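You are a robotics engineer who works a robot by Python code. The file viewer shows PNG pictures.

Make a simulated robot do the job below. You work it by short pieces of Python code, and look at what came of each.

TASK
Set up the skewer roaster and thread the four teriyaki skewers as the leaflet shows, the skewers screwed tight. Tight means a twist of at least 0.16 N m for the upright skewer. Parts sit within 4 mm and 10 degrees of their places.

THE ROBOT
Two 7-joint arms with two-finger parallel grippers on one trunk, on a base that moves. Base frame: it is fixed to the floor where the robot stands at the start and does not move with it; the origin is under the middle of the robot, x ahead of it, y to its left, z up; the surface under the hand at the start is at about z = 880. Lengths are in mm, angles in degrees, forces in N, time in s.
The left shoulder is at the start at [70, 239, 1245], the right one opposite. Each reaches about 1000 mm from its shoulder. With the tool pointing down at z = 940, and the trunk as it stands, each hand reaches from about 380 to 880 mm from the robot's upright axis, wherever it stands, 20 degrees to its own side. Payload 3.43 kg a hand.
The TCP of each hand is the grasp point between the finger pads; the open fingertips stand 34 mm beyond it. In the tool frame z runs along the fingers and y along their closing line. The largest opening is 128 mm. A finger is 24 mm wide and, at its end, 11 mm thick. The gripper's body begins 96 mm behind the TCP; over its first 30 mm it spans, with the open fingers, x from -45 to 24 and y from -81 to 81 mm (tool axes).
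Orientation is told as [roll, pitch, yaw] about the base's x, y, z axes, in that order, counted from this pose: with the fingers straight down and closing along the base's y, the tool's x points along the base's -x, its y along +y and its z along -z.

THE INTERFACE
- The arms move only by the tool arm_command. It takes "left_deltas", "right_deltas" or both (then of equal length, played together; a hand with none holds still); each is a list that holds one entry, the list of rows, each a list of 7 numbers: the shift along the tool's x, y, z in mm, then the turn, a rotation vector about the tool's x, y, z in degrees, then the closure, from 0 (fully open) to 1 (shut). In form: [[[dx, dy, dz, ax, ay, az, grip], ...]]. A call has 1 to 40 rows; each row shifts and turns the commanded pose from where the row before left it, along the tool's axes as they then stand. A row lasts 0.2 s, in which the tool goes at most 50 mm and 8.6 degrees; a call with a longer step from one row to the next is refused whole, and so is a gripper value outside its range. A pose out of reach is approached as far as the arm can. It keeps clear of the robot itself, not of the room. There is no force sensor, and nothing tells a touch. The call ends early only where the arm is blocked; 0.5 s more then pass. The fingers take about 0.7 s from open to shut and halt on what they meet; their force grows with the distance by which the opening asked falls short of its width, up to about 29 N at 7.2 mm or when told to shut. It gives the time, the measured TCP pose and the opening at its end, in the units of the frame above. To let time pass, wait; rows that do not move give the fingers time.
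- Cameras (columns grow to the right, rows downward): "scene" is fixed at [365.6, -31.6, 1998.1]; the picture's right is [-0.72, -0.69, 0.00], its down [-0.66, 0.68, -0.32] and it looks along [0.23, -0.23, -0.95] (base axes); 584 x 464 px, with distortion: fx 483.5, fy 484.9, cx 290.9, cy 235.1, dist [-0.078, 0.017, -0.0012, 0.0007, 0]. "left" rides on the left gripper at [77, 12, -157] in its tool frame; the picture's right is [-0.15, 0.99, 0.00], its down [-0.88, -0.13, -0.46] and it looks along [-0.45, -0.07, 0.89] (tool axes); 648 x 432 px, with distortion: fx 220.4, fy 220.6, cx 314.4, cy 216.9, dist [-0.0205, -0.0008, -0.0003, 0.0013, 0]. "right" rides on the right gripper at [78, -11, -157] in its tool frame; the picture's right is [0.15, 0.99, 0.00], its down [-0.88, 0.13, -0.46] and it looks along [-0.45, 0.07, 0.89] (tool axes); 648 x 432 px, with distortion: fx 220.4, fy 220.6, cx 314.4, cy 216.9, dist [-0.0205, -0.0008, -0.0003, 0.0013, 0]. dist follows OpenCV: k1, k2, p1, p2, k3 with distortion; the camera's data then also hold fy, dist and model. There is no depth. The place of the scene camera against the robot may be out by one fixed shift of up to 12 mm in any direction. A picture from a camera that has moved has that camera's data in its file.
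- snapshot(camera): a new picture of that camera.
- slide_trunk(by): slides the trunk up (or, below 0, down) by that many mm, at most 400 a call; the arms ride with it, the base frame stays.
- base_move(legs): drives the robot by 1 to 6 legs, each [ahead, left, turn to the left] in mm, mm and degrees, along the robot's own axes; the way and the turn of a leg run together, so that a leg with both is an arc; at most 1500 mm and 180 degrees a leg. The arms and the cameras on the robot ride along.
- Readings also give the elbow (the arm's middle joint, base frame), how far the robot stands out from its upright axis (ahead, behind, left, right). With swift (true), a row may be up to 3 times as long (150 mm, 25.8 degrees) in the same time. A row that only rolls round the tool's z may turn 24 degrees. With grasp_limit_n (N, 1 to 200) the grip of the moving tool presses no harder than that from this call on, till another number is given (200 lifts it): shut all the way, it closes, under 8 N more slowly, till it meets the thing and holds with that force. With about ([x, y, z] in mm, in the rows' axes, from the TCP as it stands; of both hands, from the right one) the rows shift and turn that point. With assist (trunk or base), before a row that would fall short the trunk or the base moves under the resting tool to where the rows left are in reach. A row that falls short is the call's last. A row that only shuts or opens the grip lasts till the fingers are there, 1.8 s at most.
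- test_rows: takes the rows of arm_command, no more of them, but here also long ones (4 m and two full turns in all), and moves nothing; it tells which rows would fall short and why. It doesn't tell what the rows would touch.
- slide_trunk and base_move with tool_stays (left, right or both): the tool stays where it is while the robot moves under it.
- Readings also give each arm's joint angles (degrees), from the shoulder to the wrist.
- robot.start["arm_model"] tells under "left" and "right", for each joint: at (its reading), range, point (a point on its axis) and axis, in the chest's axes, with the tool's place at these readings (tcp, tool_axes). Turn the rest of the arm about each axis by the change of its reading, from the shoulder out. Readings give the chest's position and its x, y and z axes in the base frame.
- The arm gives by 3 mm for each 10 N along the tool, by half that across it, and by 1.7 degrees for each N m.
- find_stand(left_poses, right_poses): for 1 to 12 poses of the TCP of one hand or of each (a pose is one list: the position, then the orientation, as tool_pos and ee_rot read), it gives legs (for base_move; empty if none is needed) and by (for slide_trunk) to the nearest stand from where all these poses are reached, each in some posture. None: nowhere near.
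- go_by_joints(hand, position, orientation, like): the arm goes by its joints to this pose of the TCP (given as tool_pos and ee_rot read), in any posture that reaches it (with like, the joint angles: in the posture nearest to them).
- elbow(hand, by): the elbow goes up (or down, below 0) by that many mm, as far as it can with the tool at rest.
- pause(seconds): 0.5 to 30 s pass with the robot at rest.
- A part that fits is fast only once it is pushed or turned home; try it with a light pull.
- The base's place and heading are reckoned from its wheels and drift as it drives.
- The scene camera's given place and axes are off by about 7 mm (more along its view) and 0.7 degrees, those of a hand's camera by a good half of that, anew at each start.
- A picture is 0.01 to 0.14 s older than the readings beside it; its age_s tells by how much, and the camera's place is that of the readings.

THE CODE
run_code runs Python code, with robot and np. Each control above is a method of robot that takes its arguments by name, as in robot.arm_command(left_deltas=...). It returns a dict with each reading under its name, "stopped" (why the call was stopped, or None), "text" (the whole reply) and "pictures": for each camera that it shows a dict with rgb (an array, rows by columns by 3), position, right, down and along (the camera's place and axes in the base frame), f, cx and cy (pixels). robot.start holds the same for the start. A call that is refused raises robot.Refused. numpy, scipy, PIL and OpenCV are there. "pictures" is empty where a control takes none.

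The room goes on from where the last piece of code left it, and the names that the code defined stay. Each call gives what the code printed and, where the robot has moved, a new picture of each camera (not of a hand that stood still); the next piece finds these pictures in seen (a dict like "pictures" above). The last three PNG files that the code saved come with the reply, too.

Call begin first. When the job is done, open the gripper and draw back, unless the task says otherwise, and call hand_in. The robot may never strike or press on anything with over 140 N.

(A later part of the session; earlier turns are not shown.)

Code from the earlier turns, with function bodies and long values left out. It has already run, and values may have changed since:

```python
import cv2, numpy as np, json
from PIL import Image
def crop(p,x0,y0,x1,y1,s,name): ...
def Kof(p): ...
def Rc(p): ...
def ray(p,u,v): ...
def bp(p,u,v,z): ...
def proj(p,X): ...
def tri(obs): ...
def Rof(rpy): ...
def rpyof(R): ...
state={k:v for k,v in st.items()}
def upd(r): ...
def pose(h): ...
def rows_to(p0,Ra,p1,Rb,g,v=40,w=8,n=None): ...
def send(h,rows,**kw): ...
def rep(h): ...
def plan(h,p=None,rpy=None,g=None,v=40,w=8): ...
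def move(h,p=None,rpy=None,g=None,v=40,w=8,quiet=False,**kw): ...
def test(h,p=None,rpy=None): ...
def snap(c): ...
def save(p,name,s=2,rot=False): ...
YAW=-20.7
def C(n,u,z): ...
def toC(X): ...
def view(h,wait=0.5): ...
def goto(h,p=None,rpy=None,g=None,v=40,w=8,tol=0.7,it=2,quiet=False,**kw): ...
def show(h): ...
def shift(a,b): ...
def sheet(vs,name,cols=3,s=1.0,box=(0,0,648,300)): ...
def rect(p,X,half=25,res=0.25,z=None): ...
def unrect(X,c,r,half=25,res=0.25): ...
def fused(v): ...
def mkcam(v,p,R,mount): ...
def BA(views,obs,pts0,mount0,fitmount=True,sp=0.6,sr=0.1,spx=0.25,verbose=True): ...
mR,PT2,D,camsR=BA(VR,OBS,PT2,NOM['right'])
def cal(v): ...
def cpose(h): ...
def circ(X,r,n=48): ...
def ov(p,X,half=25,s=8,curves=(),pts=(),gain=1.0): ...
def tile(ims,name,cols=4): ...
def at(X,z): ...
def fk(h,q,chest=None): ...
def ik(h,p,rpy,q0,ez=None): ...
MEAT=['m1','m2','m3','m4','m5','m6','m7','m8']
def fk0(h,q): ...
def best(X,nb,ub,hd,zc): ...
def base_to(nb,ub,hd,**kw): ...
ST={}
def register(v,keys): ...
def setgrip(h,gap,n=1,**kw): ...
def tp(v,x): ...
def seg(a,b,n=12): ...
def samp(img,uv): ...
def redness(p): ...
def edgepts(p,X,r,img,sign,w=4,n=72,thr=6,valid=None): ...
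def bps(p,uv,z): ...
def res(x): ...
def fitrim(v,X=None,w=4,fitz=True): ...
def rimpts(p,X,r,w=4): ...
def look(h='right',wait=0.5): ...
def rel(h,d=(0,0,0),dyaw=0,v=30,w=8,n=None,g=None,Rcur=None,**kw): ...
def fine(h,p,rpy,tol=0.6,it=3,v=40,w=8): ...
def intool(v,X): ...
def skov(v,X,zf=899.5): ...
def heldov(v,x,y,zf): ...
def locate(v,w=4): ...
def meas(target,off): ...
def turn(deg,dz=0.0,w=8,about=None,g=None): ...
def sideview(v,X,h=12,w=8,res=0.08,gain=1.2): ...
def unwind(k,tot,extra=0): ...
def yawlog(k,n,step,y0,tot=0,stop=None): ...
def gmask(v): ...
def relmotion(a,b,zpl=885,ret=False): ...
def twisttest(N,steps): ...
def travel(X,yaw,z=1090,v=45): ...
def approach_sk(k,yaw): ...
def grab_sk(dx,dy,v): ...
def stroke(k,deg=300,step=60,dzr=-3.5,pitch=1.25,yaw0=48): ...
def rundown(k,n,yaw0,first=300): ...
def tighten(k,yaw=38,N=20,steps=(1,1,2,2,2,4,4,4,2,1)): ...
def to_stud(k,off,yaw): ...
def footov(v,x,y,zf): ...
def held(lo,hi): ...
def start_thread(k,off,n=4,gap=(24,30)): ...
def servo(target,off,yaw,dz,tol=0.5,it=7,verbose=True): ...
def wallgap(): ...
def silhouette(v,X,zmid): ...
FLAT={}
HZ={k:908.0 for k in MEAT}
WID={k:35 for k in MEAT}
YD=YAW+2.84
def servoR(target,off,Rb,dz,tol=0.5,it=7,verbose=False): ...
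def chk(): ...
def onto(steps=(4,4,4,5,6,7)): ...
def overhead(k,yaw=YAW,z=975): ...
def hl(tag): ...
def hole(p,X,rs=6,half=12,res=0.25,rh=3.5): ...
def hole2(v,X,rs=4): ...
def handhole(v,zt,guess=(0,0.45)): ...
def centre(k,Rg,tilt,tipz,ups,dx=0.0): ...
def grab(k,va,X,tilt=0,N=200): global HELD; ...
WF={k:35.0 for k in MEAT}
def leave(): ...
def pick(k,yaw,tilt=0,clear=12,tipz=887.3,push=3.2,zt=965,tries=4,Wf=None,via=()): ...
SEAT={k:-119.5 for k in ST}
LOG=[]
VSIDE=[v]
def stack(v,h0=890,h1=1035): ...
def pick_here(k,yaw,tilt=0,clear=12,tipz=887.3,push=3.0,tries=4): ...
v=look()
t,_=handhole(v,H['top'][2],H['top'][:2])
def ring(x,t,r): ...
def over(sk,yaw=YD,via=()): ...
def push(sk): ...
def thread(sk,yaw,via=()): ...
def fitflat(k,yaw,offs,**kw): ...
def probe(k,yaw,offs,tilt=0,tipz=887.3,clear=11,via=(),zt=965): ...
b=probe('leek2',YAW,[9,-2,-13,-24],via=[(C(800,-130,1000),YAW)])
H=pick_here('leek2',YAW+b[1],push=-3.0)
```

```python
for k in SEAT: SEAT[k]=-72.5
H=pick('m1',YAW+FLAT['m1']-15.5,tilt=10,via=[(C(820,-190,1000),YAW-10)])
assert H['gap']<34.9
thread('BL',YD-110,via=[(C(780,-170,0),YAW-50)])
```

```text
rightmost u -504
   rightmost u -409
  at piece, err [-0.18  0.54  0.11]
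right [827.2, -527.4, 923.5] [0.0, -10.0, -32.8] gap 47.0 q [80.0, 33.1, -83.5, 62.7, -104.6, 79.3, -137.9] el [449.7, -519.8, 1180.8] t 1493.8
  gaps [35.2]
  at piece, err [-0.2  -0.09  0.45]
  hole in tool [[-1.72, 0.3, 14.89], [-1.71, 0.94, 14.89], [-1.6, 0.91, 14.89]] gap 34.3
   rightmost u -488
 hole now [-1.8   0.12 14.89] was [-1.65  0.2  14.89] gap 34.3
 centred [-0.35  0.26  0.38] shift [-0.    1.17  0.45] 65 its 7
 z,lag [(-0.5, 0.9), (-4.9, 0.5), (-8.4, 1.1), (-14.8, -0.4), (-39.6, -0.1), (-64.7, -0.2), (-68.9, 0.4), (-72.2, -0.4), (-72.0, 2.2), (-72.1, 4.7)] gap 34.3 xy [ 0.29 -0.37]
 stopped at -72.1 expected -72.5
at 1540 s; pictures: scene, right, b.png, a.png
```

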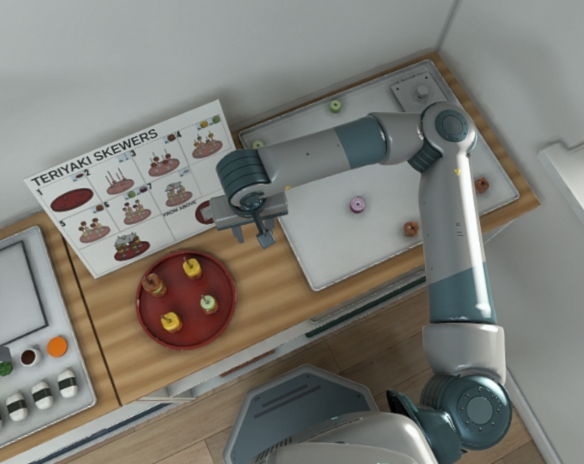

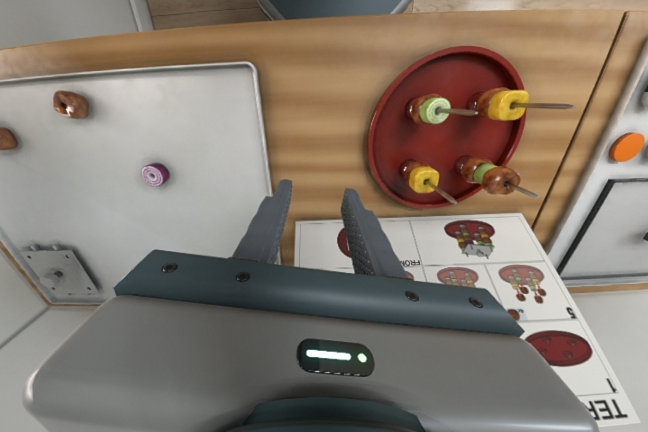

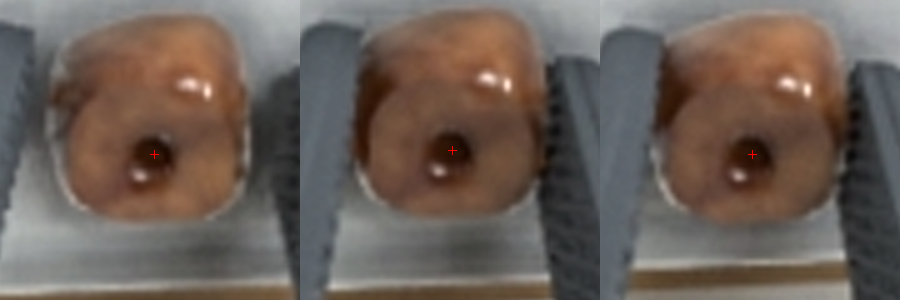

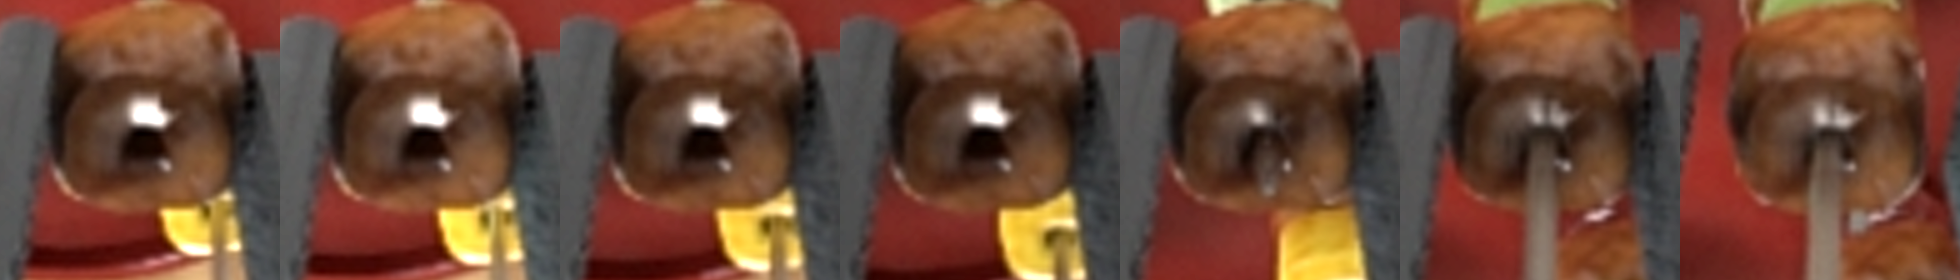

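```python
H=pick('m6',YAW+FLAT['m6']+29.5,via=[(C(660,-200,1000),YAW-10)])
assert H['gap']<34.9
thread('FL',YD+26,via=[(C(630,-150,0),YAW)])
```

```text
rightmost u -557
   rightmost u -616
  at piece, err [-0.87 -0.14  0.16]
right [441.8, -509.7, 921.1] [-0.4, -0.1, -17.6] gap 47.3 q [73.3, 79.6, -87.0, 125.8, -100.8, 81.1, -136.0] el [127.7, -624.7, 1214.7] t 1547.5
  gaps [35.1]
  at piece, err [-0.77 -0.21  0.82]
  hole in tool [[0.9, 0.29, 12.42], [0.78, 0.16, 12.42], [0.66, 0.16, 12.42]] gap 34.3
   rightmost u -534
 hole now [ 0.63 -0.14 12.42] was [ 0.72  0.2  12.42] gap 34.3
 centred [ 0.25  0.39 -0.97] shift [-1.16  0.66  1.39] 79 its 2
 z,lag [(-0.1, 0.3), (-3.3, 1.1), (-7.1, 1.3), (-12.6, 0.8), (-38.0, 0.4), (-62.4, 1.0), (-65.2, 1.3), (-69.2, 1.6), (-71.8, 1.6), (-72.3, 3.5), (-72.2, 6.2)] gap 34.3 xy [-0.05  0.34]
 stopped at -72.2 expected -72.5
at 1588 s; pictures: scene, b.png, a.png
```

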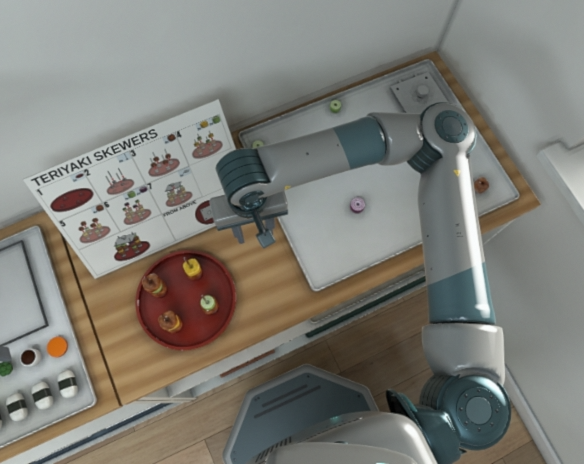

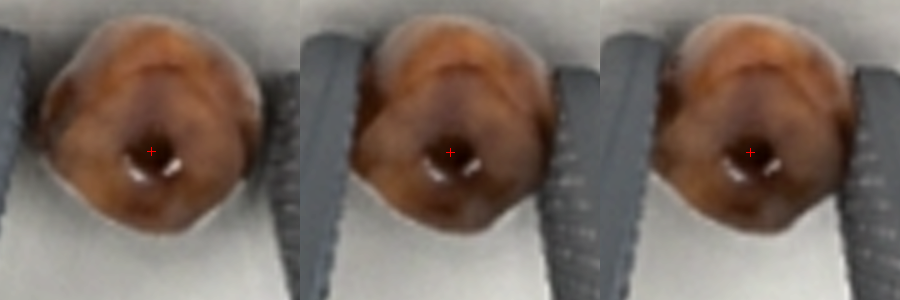

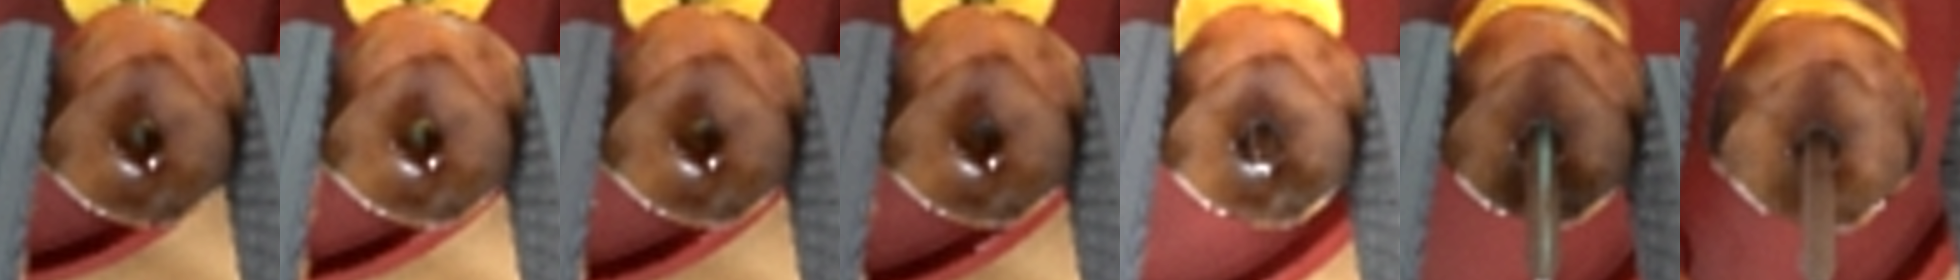

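```python
H=pick('m8',YAW+FLAT['m8']-60.5,via=[(C(700,-200,1000),YAW-40),(C(680,-400,980),YAW-60)])
assert H['gap']<34.9
thread('BR',YD-64,via=[(C(630,-300,0),YAW-60)])
```

```text
rightmost u -544
   rightmost u -605
   rightmost u -615
  at piece, err [-0.41  0.42 -0.09]
right [424.7, -665.3, 921.5] [0.0, 0.2, -87.8] gap 47.6 q [77.7, 84.4, -89.5, 102.4, -93.6, 78.5, -94.6] el [92.9, -617.7, 1225.7] t 1599.3
  gaps [34.8]
  at piece, err [ 0.11 -0.08 -0.07]
  hole in tool [[0.08, 0.6, 13.31], [-0.21, 0.34, 13.31], [-0.26, 0.46, 13.31]] gap 34.2
   rightmost u -604
 hole now [ 1.89  0.22 13.31] was [-0.24  0.2  13.31] gap 34.2
Traceback (most recent call last):
  File "code98", line 4, in <module>
    thread('BR',YD-64,via=[(C(630,-300,0),YAW-60)])
    ~~~~~~^^^^^^^^^^^^^^^^^^^^^^^^^^^^^^^^^^^^^^^^^
  File "code94", line 42, in thread
    HELD['top'][1]=0.2;over(sk,yaw,via);push(sk)
                       ~~~~^^^^^^^^^^^^
  File "code94", line 12, in over
    if abs(t[0]-H['top'][0])>2.0 or abs(state['right_finger_gap']-H['gap'])>0.7: raise RuntimeError('piece shifted')
                                                                                 ^^^^^^^^^^^^^^^^^^^^^^^^^^^^^^^^^^^
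RuntimeError: piece shifted
at 1618 s; pictures: scene, right, b.png
```

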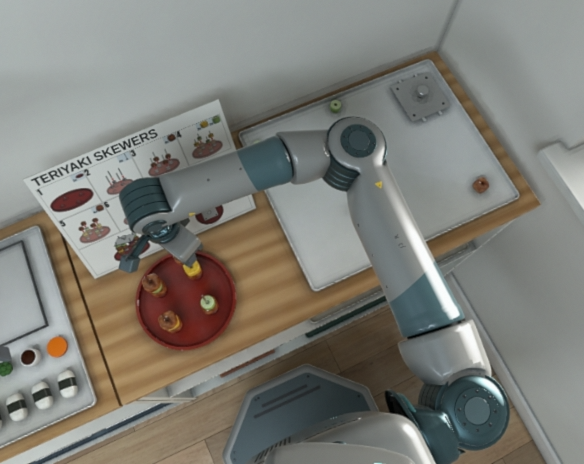

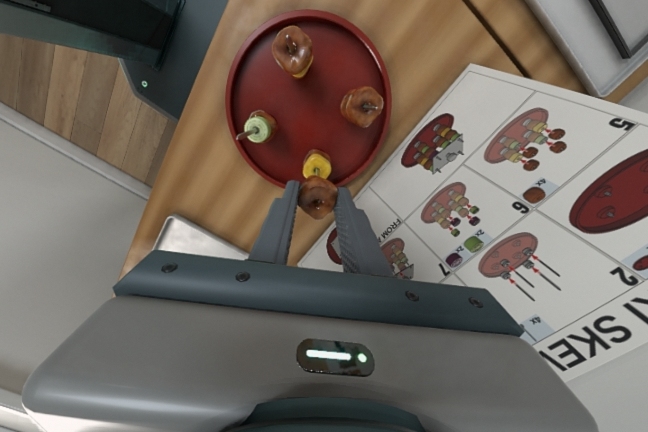

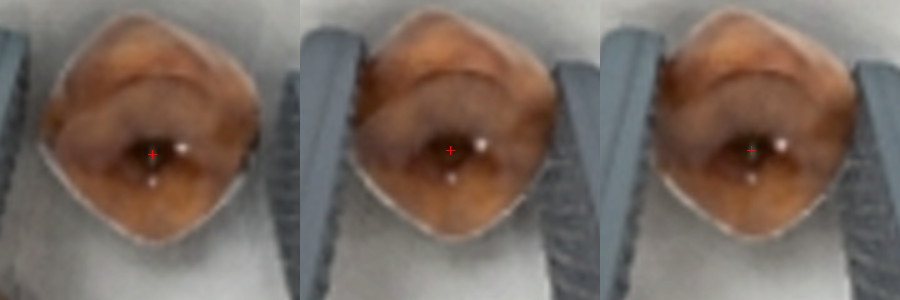

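```python
v=look();t=H['top']
tile([ov(x,tp(x,t),28,10,[ring(x,t,19),ring(x,t,4)],[],1.4) for x in (H['v'],v)],'a.png')
```

```text
at 1619 s; pictures: scene, a.png
```

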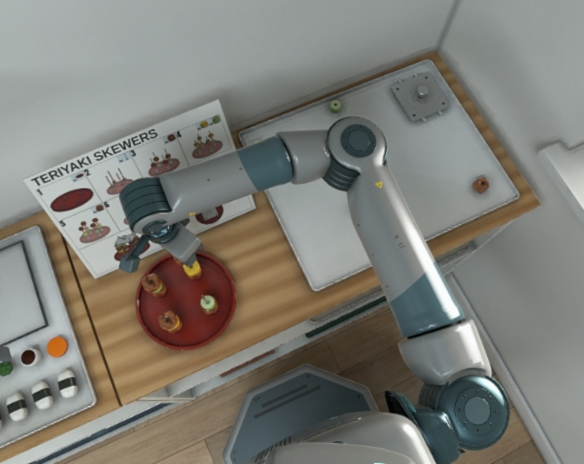

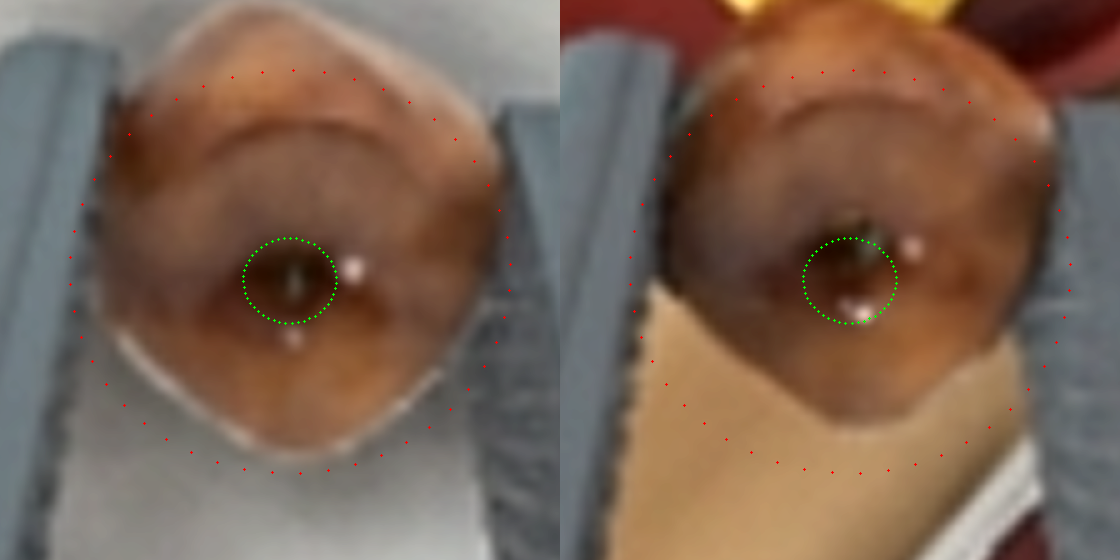

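```python
H['top']=np.array([-0.15,0.2,H['top'][2]+5.5]);H['off']=H['top']+H['axis']*H['h']
push('BR')
```

```text
centred [ 0.19 -0.27 -0.45] shift [0.28 0.96 0.5 ] 81 its 1
 z,lag [(-0.8, -0.2), (-3.8, 0.8), (-8.6, 0.1), (-13.8, -0.1), (-38.2, 0.4), (-63.5, 0.1), (-68.9, 0.7), (-71.2, 0.9), (-71.9, 2.6), (-72.1, 4.9)] gap 34.2 xy [ 0.01 -0.73]
 stopped at -72.1 expected -72.5
at 1638 s; pictures: scene, right, a.png
```

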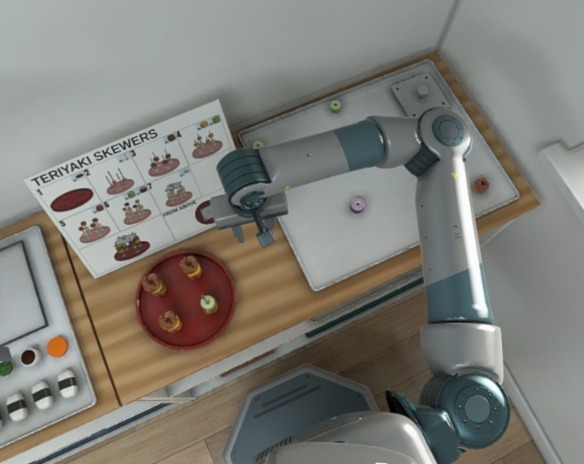

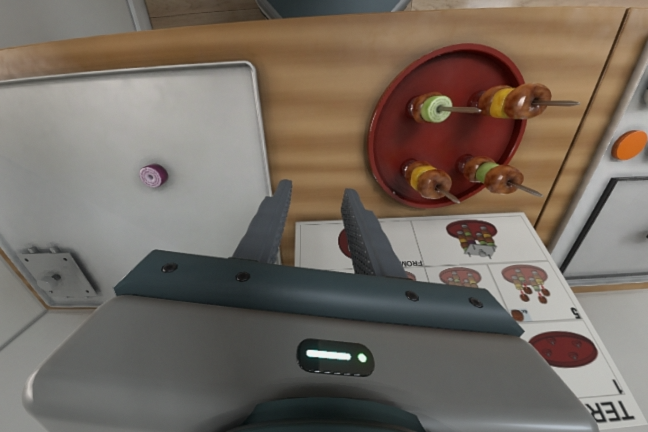

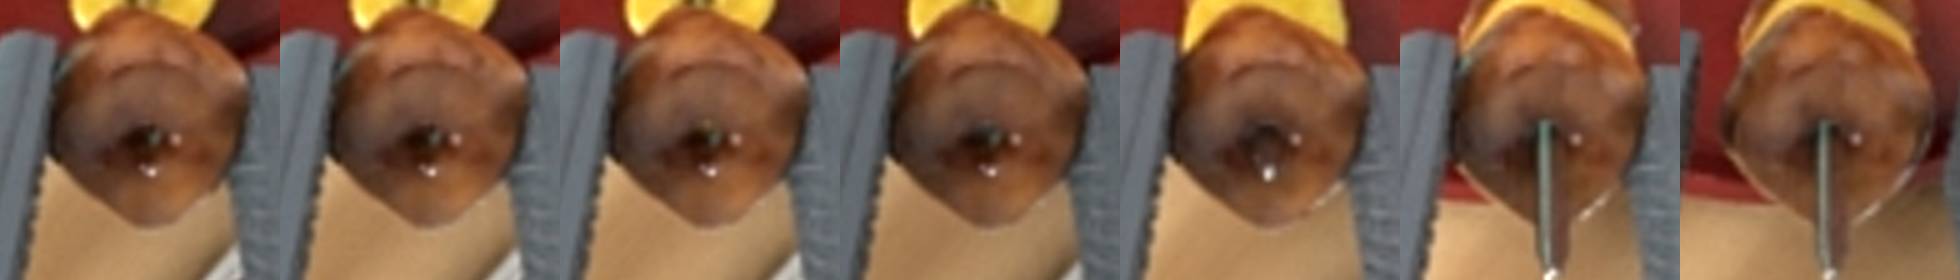

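```python
H=pick('m7',YAW+FLAT['m7']-105.5,via=[(C(700,-200,1000),YAW-50),(C(670,-440,980),YAW-95)])
assert H['gap']<34.9
thread('FR',YD-109,via=[(C(630,-300,0),YAW-95)])
```

```text
rightmost u -542
   rightmost u -610
   rightmost u -620
  at piece, err [-0.56  0.2   0.54]
right [390.7, -724.8, 921.0] [0.1, -0.1, -119.2] gap 47.4 q [67.9, 86.7, -80.5, 94.3, -92.4, 77.3, -73.9] el [76.4, -617.4, 1234.4] t 1648.0
  gaps [35.0]
  at piece, err [-0.31  0.57  0.18]
  hole in tool [[0.65, 0.12, 13.04], [0.29, 0.29, 13.04], [0.31, 0.42, 13.04]] gap 34.3
   rightmost u -605
 hole now [-0.09  0.19 13.04] was [ 0.3   0.2  13.04] gap 34.3
 centred [-0.1   0.26  0.52] shift [ 0.29 -0.61  0.86] 89 its 4
 z,lag [(-1.1, 0.3), (-5.3, 0.2), (-9.4, 0.1), (-13.1, 1.4), (-38.0, 1.5), (-62.2, 2.3), (-66.1, 1.7), (-69.3, 1.9), (-71.8, 1.9), (-72.0, 4.3), (-71.9, 6.8)] gap 34.3 xy [-0.2  -0.01]
 stopped at -71.9 expected -72.5
at 1693 s; pictures: scene, b.png, a.png
```

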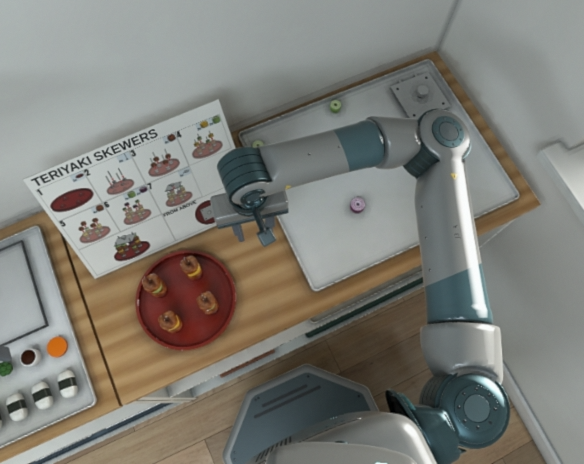

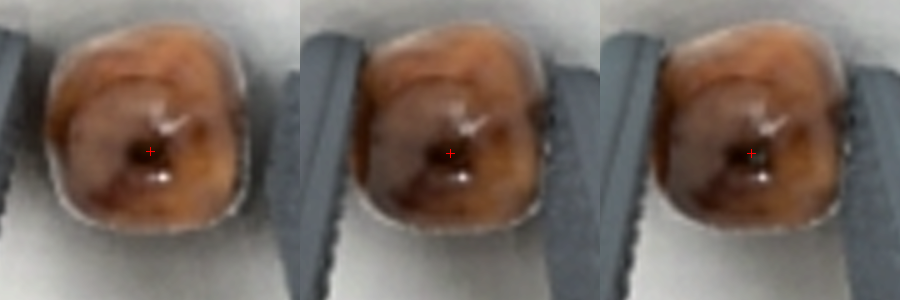

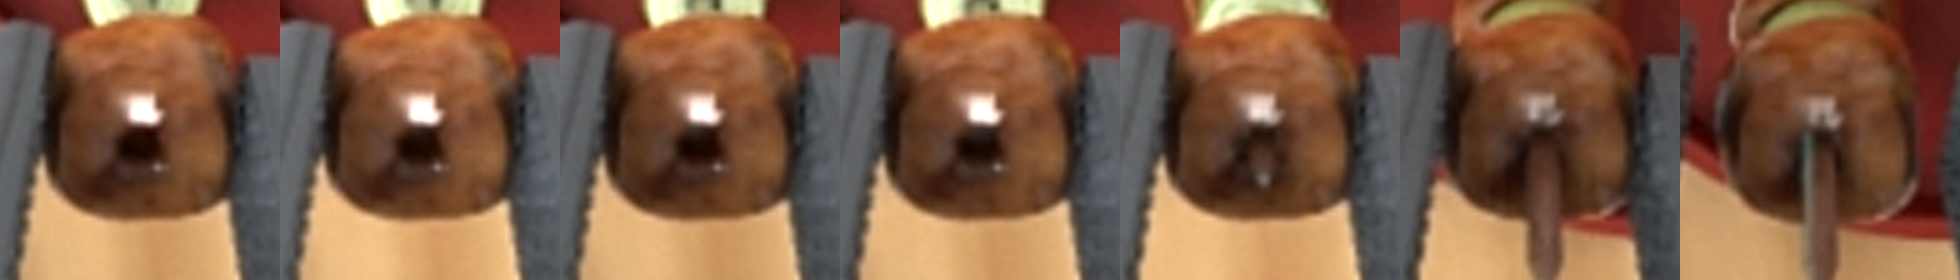

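```python
for k in SEAT: SEAT[k]=-46.5
def drag(k,rpy,tipz,dest,via,go=True):
    Rg=Rof(rpy);g=1-(WID[k]+11)/128;X=at(PT2[k],HZ[k])
    def tcp_for(X,up): return at(X,tipz)+Rg[:,2]*[1,1,0]*6-Rg@np.array([0,0.3,34.0+up])
    for W in via: move('right',W,Rg,g=g,quiet=True)
    r=move('right',tcp_for(X,50),Rg,g=g,v=25)
    if r['stopped']: raise RuntimeError('stopped')
    if not go: return
    for up in (22,0,0,0):
        v=look();X=hole2(v,X,rs=5)[2];e=tcp_for(X,up)-v['tp'];print(up,toC(e))
        if up==0 and np.linalg.norm(e)<1.3: break
        r=send('right',rows_to(v['tp'],v['tR'],v['tp']+e*(1 if np.linalg.norm(e)>2.5 else 0.7),Rg,g,12,6))
        if r['stopped']: raise RuntimeError('stopped')
    setgrip('right',0,grasp_limit_n=8);upd(robot.pause(seconds=0.5));print('gap',state['right_finger_gap'])
    rel('right',[0,0,2.0]);d=at(dest,0)-at(X,0);rel('right',d,v=15);print('gap',state['right_finger_gap'])
    rel('right',[0,0,-2.0]);setgrip('right',WID[k]+14,grasp_limit_n=200)
    rel('right',[0,0,50],v=20);v=look();h=hole2(v,at(dest,HZ[k]),rs=8);PT2[k]=h[2];print(toC(h[2]),h[1])
drag('leek3',[0,-15,YAW-8],892,C(940,-200,0)+C(-110,0,0),[C(800,-250,1000)])
```

```text
right [787.9, -619.2, 971.4] [0.1, -15.0, -28.7] gap 38.2 q [82.3, 42.8, -81.4, 65.6, -104.3, 77.6, -148.7] el [391.1, -565.0, 1200.6] t 1698.7
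22 [  3.98  -0.85 -24.79]
0 [  6.63  -1.17 -22.4 ]
0 [ 0.7  -1.76 -1.17]
0 [-0.81 -0.85  0.72]
gap 27.6
gap 27.6
[ 829.  -202.   904.4] 9.790503
at 1712 s; pictures: scene, right
```

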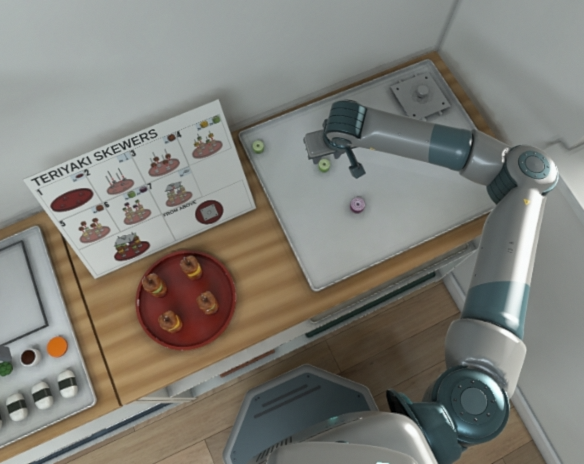

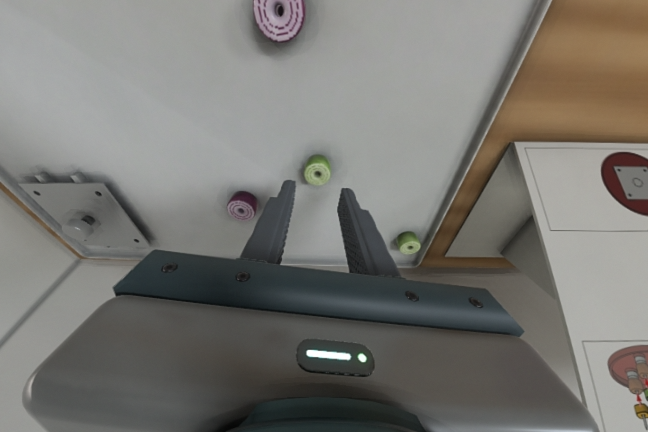

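```python
v=look();h=hole2(v,bp(v,241,209,904.4),rs=5);print('on1 moved',toC(h[2]-PT2['on1']));PT2['on1']=h[2]
b=probe('leek3',YAW-45,[16,5,-6,-17])
H=pick_here('leek3',YAW-45+b[1])
assert H['gap']<26.5
thread('FL',YD-22.5,via=[(C(760,-130,0),YAW-30)])
```

```text
on1 moved [-2.22 -1.67 -0.59]
  at piece, err [-0.27 -0.23  0.01]
right [706.0, -481.6, 921.6] [0.0, -0.1, -49.5] gap 38.9 q [77.0, 44.8, -82.1, 87.4, -99.4, 88.1, -109.2] el [375.0, -572.1, 1174.0] t 1718.8
[(16.0, 28.1), (5.0, 29.0), (-6.0, 27.9), (-17.0, 26.6)]
  fit [  0.2  -16.5   26.55]
  at piece, err [-0.45  0.24  0.96]
  gaps [26.4]
  at piece, err [-0.37  0.75  0.04]
  hole in tool [[0.68, 0.33, 17.16], [1.14, 0.01, 17.16], [1.13, 0.01, 17.16]] gap 25.8
   rightmost u -477
 hole now [ 0.33 -0.17 17.16] was [ 1.14  0.2  17.16] gap 25.8
 centred [-0.35 -0.24 -0.41] shift [-0.85  0.54  1.17] 82 its 1
 z,lag [(-0.6, -0.3), (-4.4, -0.1), (-8.3, 0.0), (-13.4, -0.0), (-37.8, 0.5), (-43.5, 0.5), (-46.1, 0.5), (-47.1, 1.9), (-47.3, 4.2)] gap 25.8 xy [-0.28 -0.5 ]
 stopped at -47.3 expected -46.5
at 1770 s; pictures: scene, right, b.png, a.png
```

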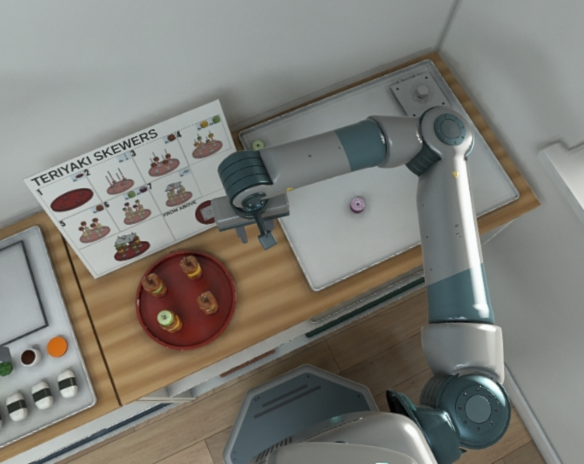

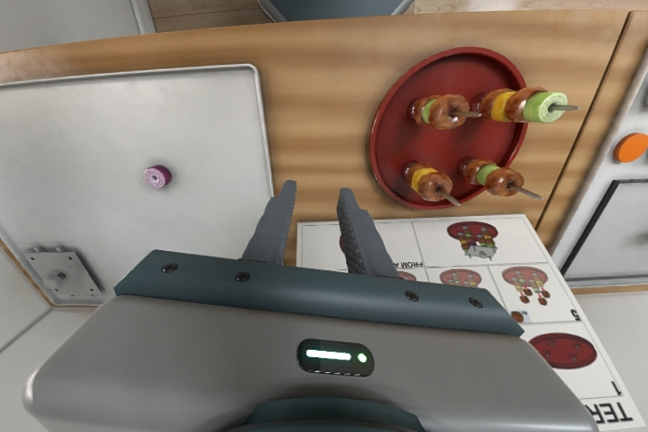

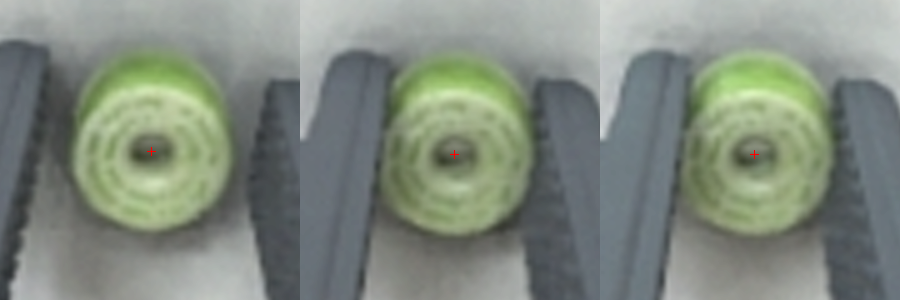

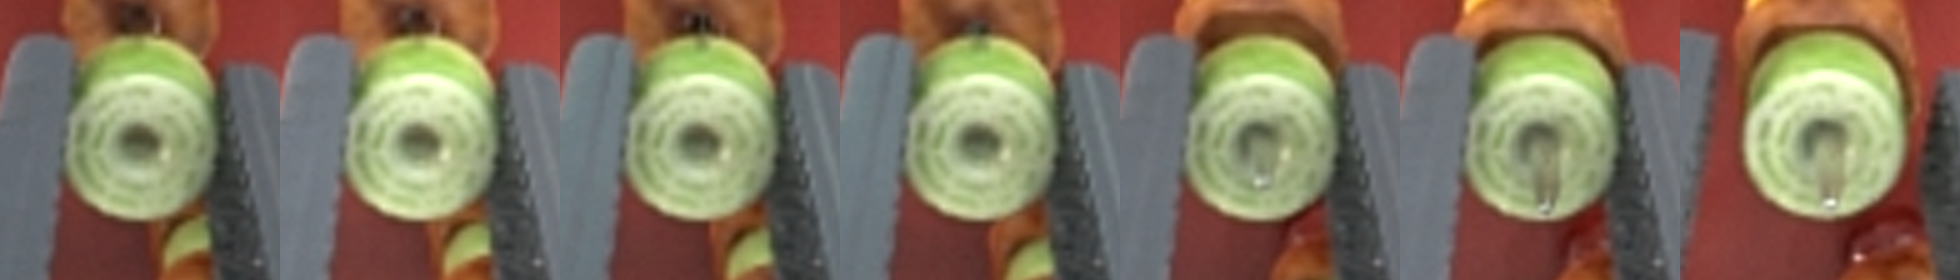

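```python
drag('leek1',[8,-18,YAW],894.5,None,[C(760,-130,1010),C(850,-110,990)],go=False)
t,R,pts=fk('right',state['right_joint angles']);print('wrist',toC(pts[5]),toC(pts[6]))
Sx=snap('scene');crop(Sx,170,50,370,220,5,'a.png')
```

```text
right [832.8, -401.6, 972.5] [8.0, -18.1, -21.2] gap 38.0 q [80.9, 35.5, -81.3, 85.0, -106.2, 74.6, -131.3] el [438.3, -538.3, 1187.4] t 1774.7
wrist [ 845.09 -110.78 1199.44] [ 862.31 -103.24 1147.75]
at 1775 s; pictures: scene, right, a.png
```

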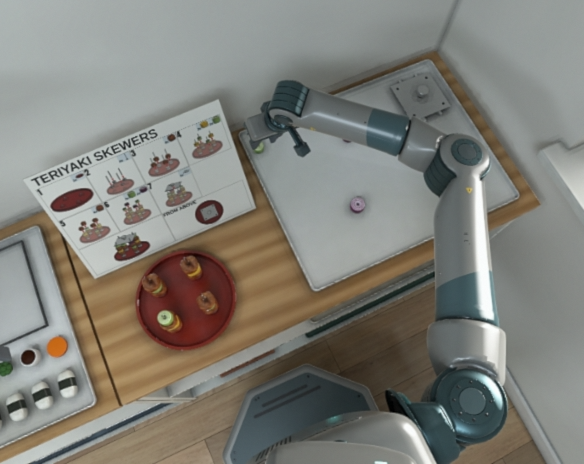

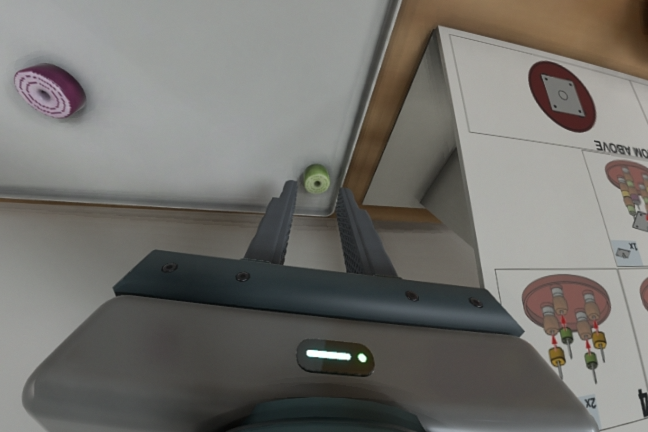

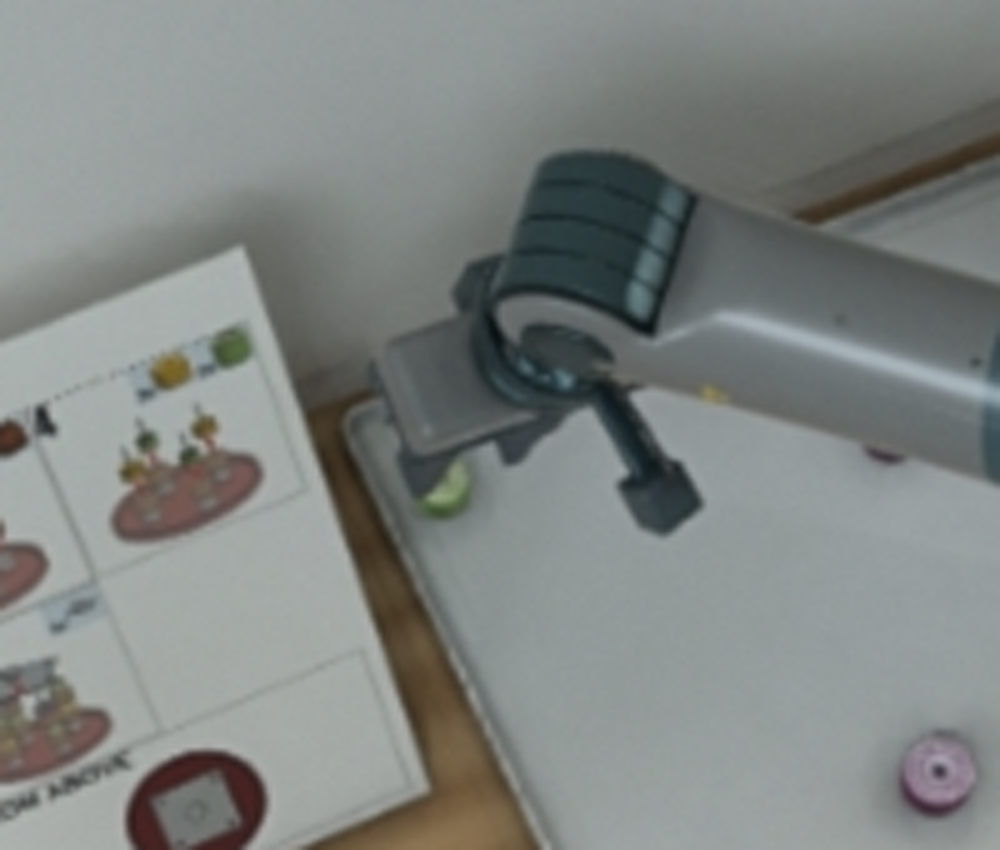

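```python
drag('leek1',[8,-18,YAW],894.5,C(810,-160,0),[])
```

```text
right [832.6, -400.5, 974.5] [8.0, -18.1, -20.6] gap 38.0 q [81.0, 35.5, -81.3, 84.9, -106.0, 74.6, -131.8] el [438.3, -538.3, 1187.4] t 1775.1
22 [  8.89   3.66 -27.16]
0 [  5.93   2.89 -20.65]
0 [0.35 0.17 0.47]
gap 27.2
gap 27.1
[ 810.88 -158.37  904.4 ] 9.734419
at 1788 s; pictures: scene, right
```

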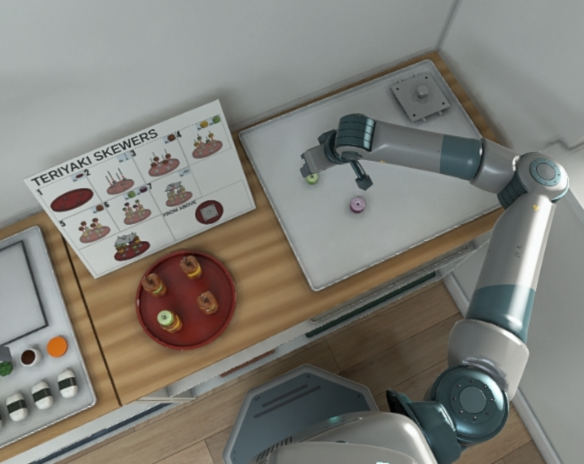

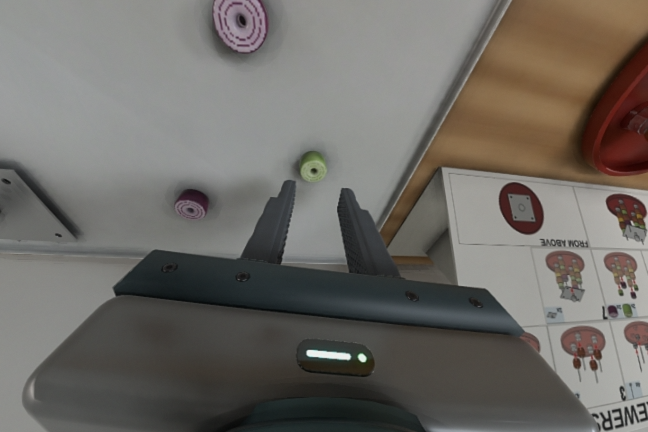

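```python
b=probe('leek1',YAW-30,[16,5,-6,-17])
H=pick_here('leek1',YAW-30+b[1])
assert H['gap']<26.5
thread('BR',YD-22.5,via=[(C(740,-100,0),YAW-30)])
```

```text
at piece, err [-0.34 -0.19 -0.97]
right [702.3, -434.8, 922.3] [0.1, 0.1, -34.5] gap 38.0 q [78.3, 43.1, -84.4, 92.5, -98.7, 87.7, -117.1] el [386.7, -564.9, 1176.7] t 1795.2
[(16.0, 28.3), (5.0, 28.7), (-6.0, 26.9), (-17.0, 28.0)]
  fit [ 0.27 -8.5  26.55]
  at piece, err [ 0.15  0.22 -0.42]
  gaps [26.9]
  at piece, err [-0.43  0.11 -0.51]
  hole in tool [[0.4, 0.25, 17.5], [0.13, 0.31, 17.5], [0.13, 0.31, 17.5]] gap 25.9
   rightmost u -467
 hole now [ 1.19 -0.18 17.5 ] was [ 0.13  0.2  17.5 ] gap 25.9
 centred [-0.32  0.18  0.57] shift [-0.36 -0.5   0.57] 88 its 2
 z,lag [(-1.6, -0.0), (-5.1, 0.5), (-8.9, 0.6), (-14.2, 0.4), (-38.9, 0.7), (-44.2, 0.0), (-44.4, 2.3), (-44.5, 4.7)] gap 25.9 xy [-0.06 -0.44]
 stopped at -44.5 expected -46.5
at 1846 s; pictures: scene, right, b.png, a.png
```

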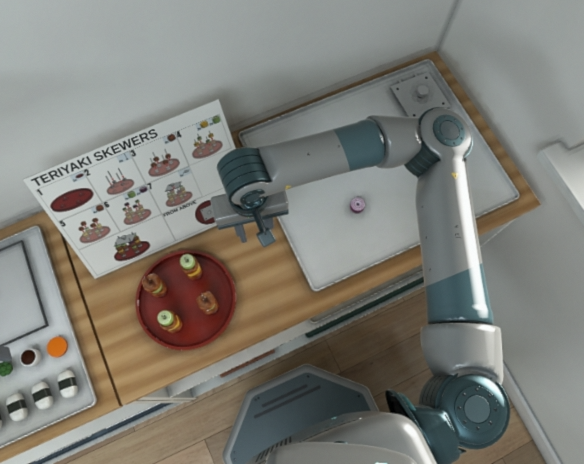

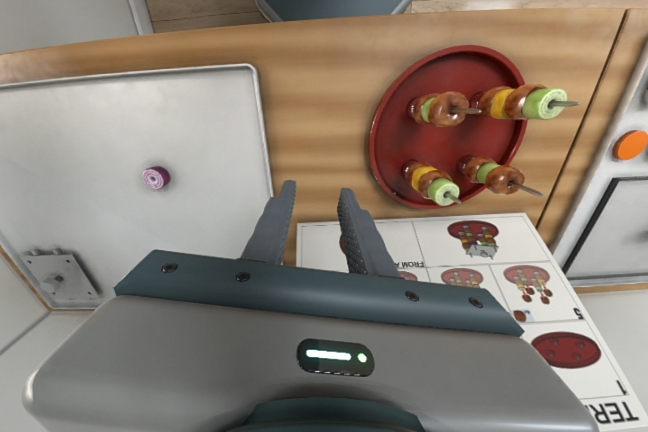

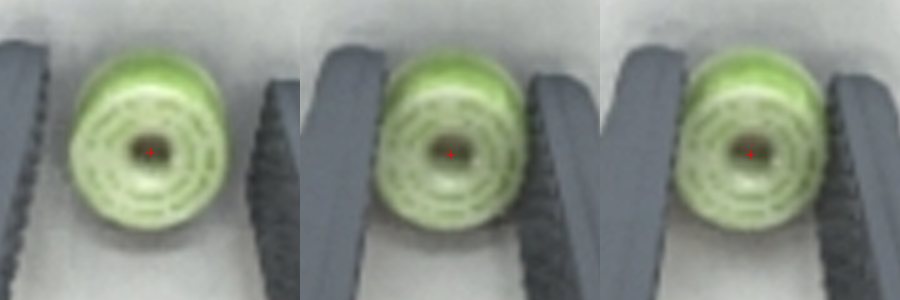

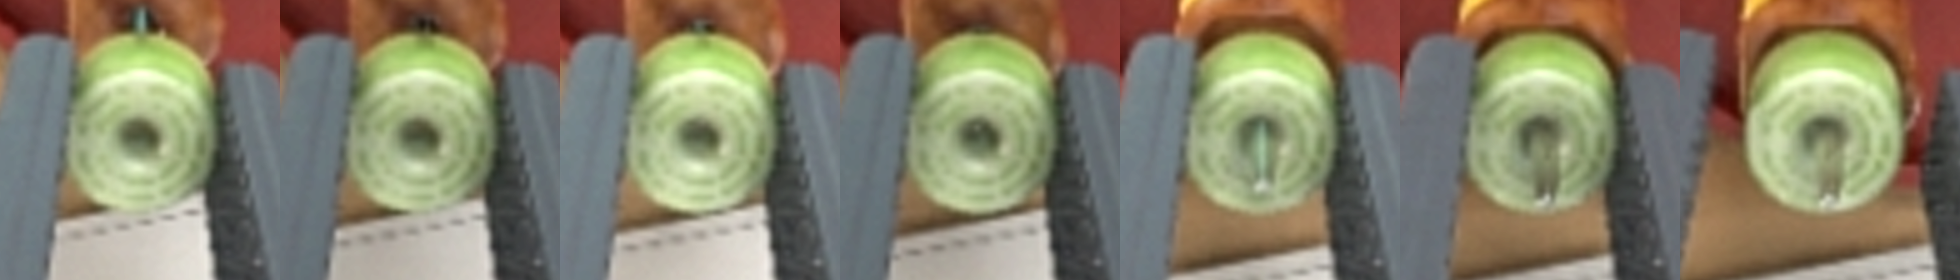

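```python
b=probe('on2',YAW-30,[18,9,0,-9,-18],via=[(C(700,-150,1000),YAW-15)])
WF['on2']=WF['on1']=float(b[2]);WID['on1']=WID['on2']=float(b[2])+1
H=pick_here('on2',YAW-30+b[1])
assert H['gap']<WF['on2']-0.05
thread('BL',YD-22.5)
```

```text
rightmost u -514
  at piece, err [-0.06  0.22 -0.13]
right [571.8, -462.3, 921.7] [-0.3, 0.1, -32.8] gap 47.0 q [74.2, 59.9, -83.1, 113.3, -100.1, 87.1, -114.8] el [267.2, -612.6, 1181.0] t 1854.6
[(18.0, 35.2), (9.0, 35.6), (0.0, 35.1), (-9.0, 33.1), (-18.0, 34.5)]
  fit [  0.17 -10.5   32.91]
  at piece, err [ 0.39 -0.47 -0.19]
  gaps [33.0]
  at piece, err [ 0.   -0.13  0.25]
  hole in tool [[-0.23, 0.4, 16.82], [-0.03, 0.06, 16.82], [-0.11, -0.03, 16.82]] gap 32.3
 hole now [-0.27  0.01 16.82] was [-0.07  0.2  16.82] gap 32.3
 centred [-0.29 -0.37 -0.26] shift [0.41 1.21 0.49] 83 its 1
 z,lag [(-0.2, 0.3), (-3.5, 1.0), (-7.4, 1.1), (-11.7, 1.8), (-35.7, 2.8), (-39.5, 2.8), (-44.0, 2.3), (-46.3, 2.5), (-46.5, 4.8), (-46.5, 7.3)] gap 32.3 xy [0.59 0.04]
 stopped at -46.5 expected -46.5
at 1910 s; pictures: scene, right, b.png, a.png
```

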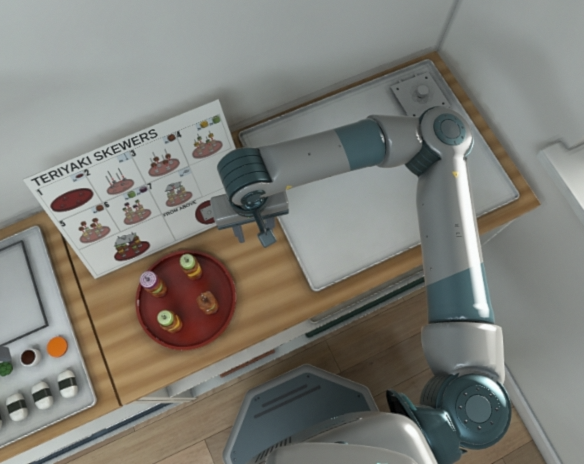

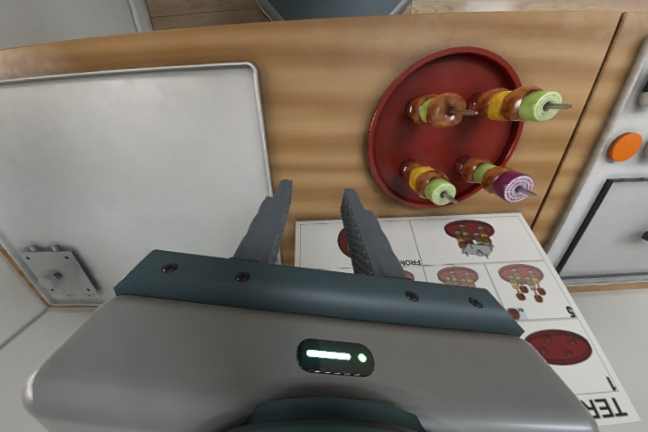

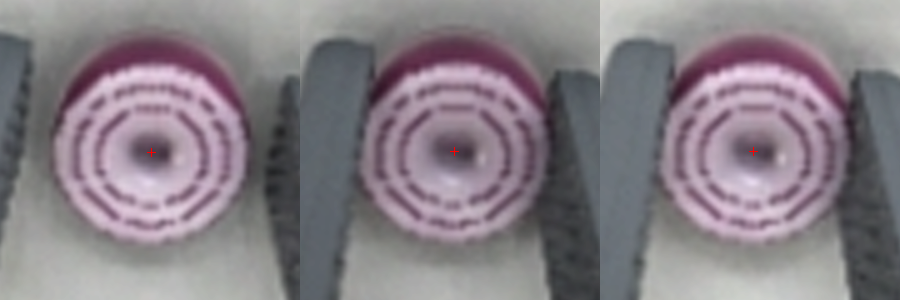

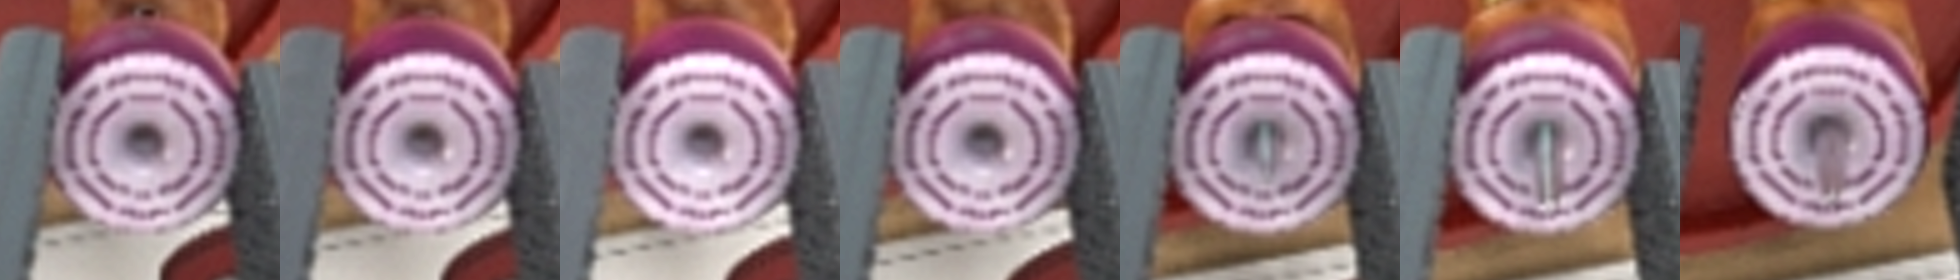

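```python
b=probe('on1',YAW-50,[16,5,-6,-17],via=[(C(780,-200,1000),YAW-30)])
H=pick_here('on1',YAW-50+b[1])
assert H['gap']<WF['on2']-0.05
thread('FR',YD-22.5,via=[(C(760,-150,0),YAW-40)])
setgrip('right',128)
move('right',C(640,10,1040),[0,-25,YAW+30],quiet=True)
r=move('right',C(650,75,1010),[0,-58,YAW+72])
v=look();VSIDE.append(v);crop(v,150,40,500,290,4,'c.png');Image.open('c.png').rotate(180).save('c.png')
tile(stack(v,890,1035),'b.png')
```

```text
rightmost u -511
  at piece, err [ 0.62 -0.37 -1.1 ]
right [720.8, -590.6, 922.6] [0.4, 0.0, -54.8] gap 44.6 q [78.9, 44.5, -82.6, 67.9, -96.9, 86.1, -122.9] el [376.6, -567.8, 1183.6] t 1920.1
[(16.0, 35.4), (5.0, 35.7), (-6.0, 34.6), (-17.0, 33.8)]
  fit [  0.14 -13.5   32.91]
  at piece, err [ 0.56 -0.01 -0.36]
  gaps [33.1]
  at piece, err [-0.62  0.12  0.19]
  hole in tool [[0.54, -0.13, 16.63], [0.76, -0.02, 16.63], [0.48, -0.02, 16.63]] gap 32.6
   rightmost u -489
 hole now [-0.02 -0.1  16.63] was [ 0.62  0.2  16.63] gap 32.6
 centred [-0.34  0.44  0.2 ] shift [-0.78 -0.26 -0.11] 76 its 7
 z,lag [(-1.6, -0.5), (-5.1, 0.0), (-10.1, -1.0), (-14.4, -0.3), (-38.6, 0.5), (-43.9, 0.1), (-44.1, 2.4), (-44.1, 4.9)] gap 32.6 xy [-0.03  0.23]
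 stopped at -44.1 expected -46.5
right [634.4, -160.9, 1010.8] [-0.3, -57.8, 51.6] gap 127.9 q [72.7, 52.8, -89.1, 134.7, -123.0, 31.7, -160.8] el [315.4, -593.5, 1158.6] t 1984.3
at 1985 s; pictures: scene, right, a.png, c.png, b.png
```

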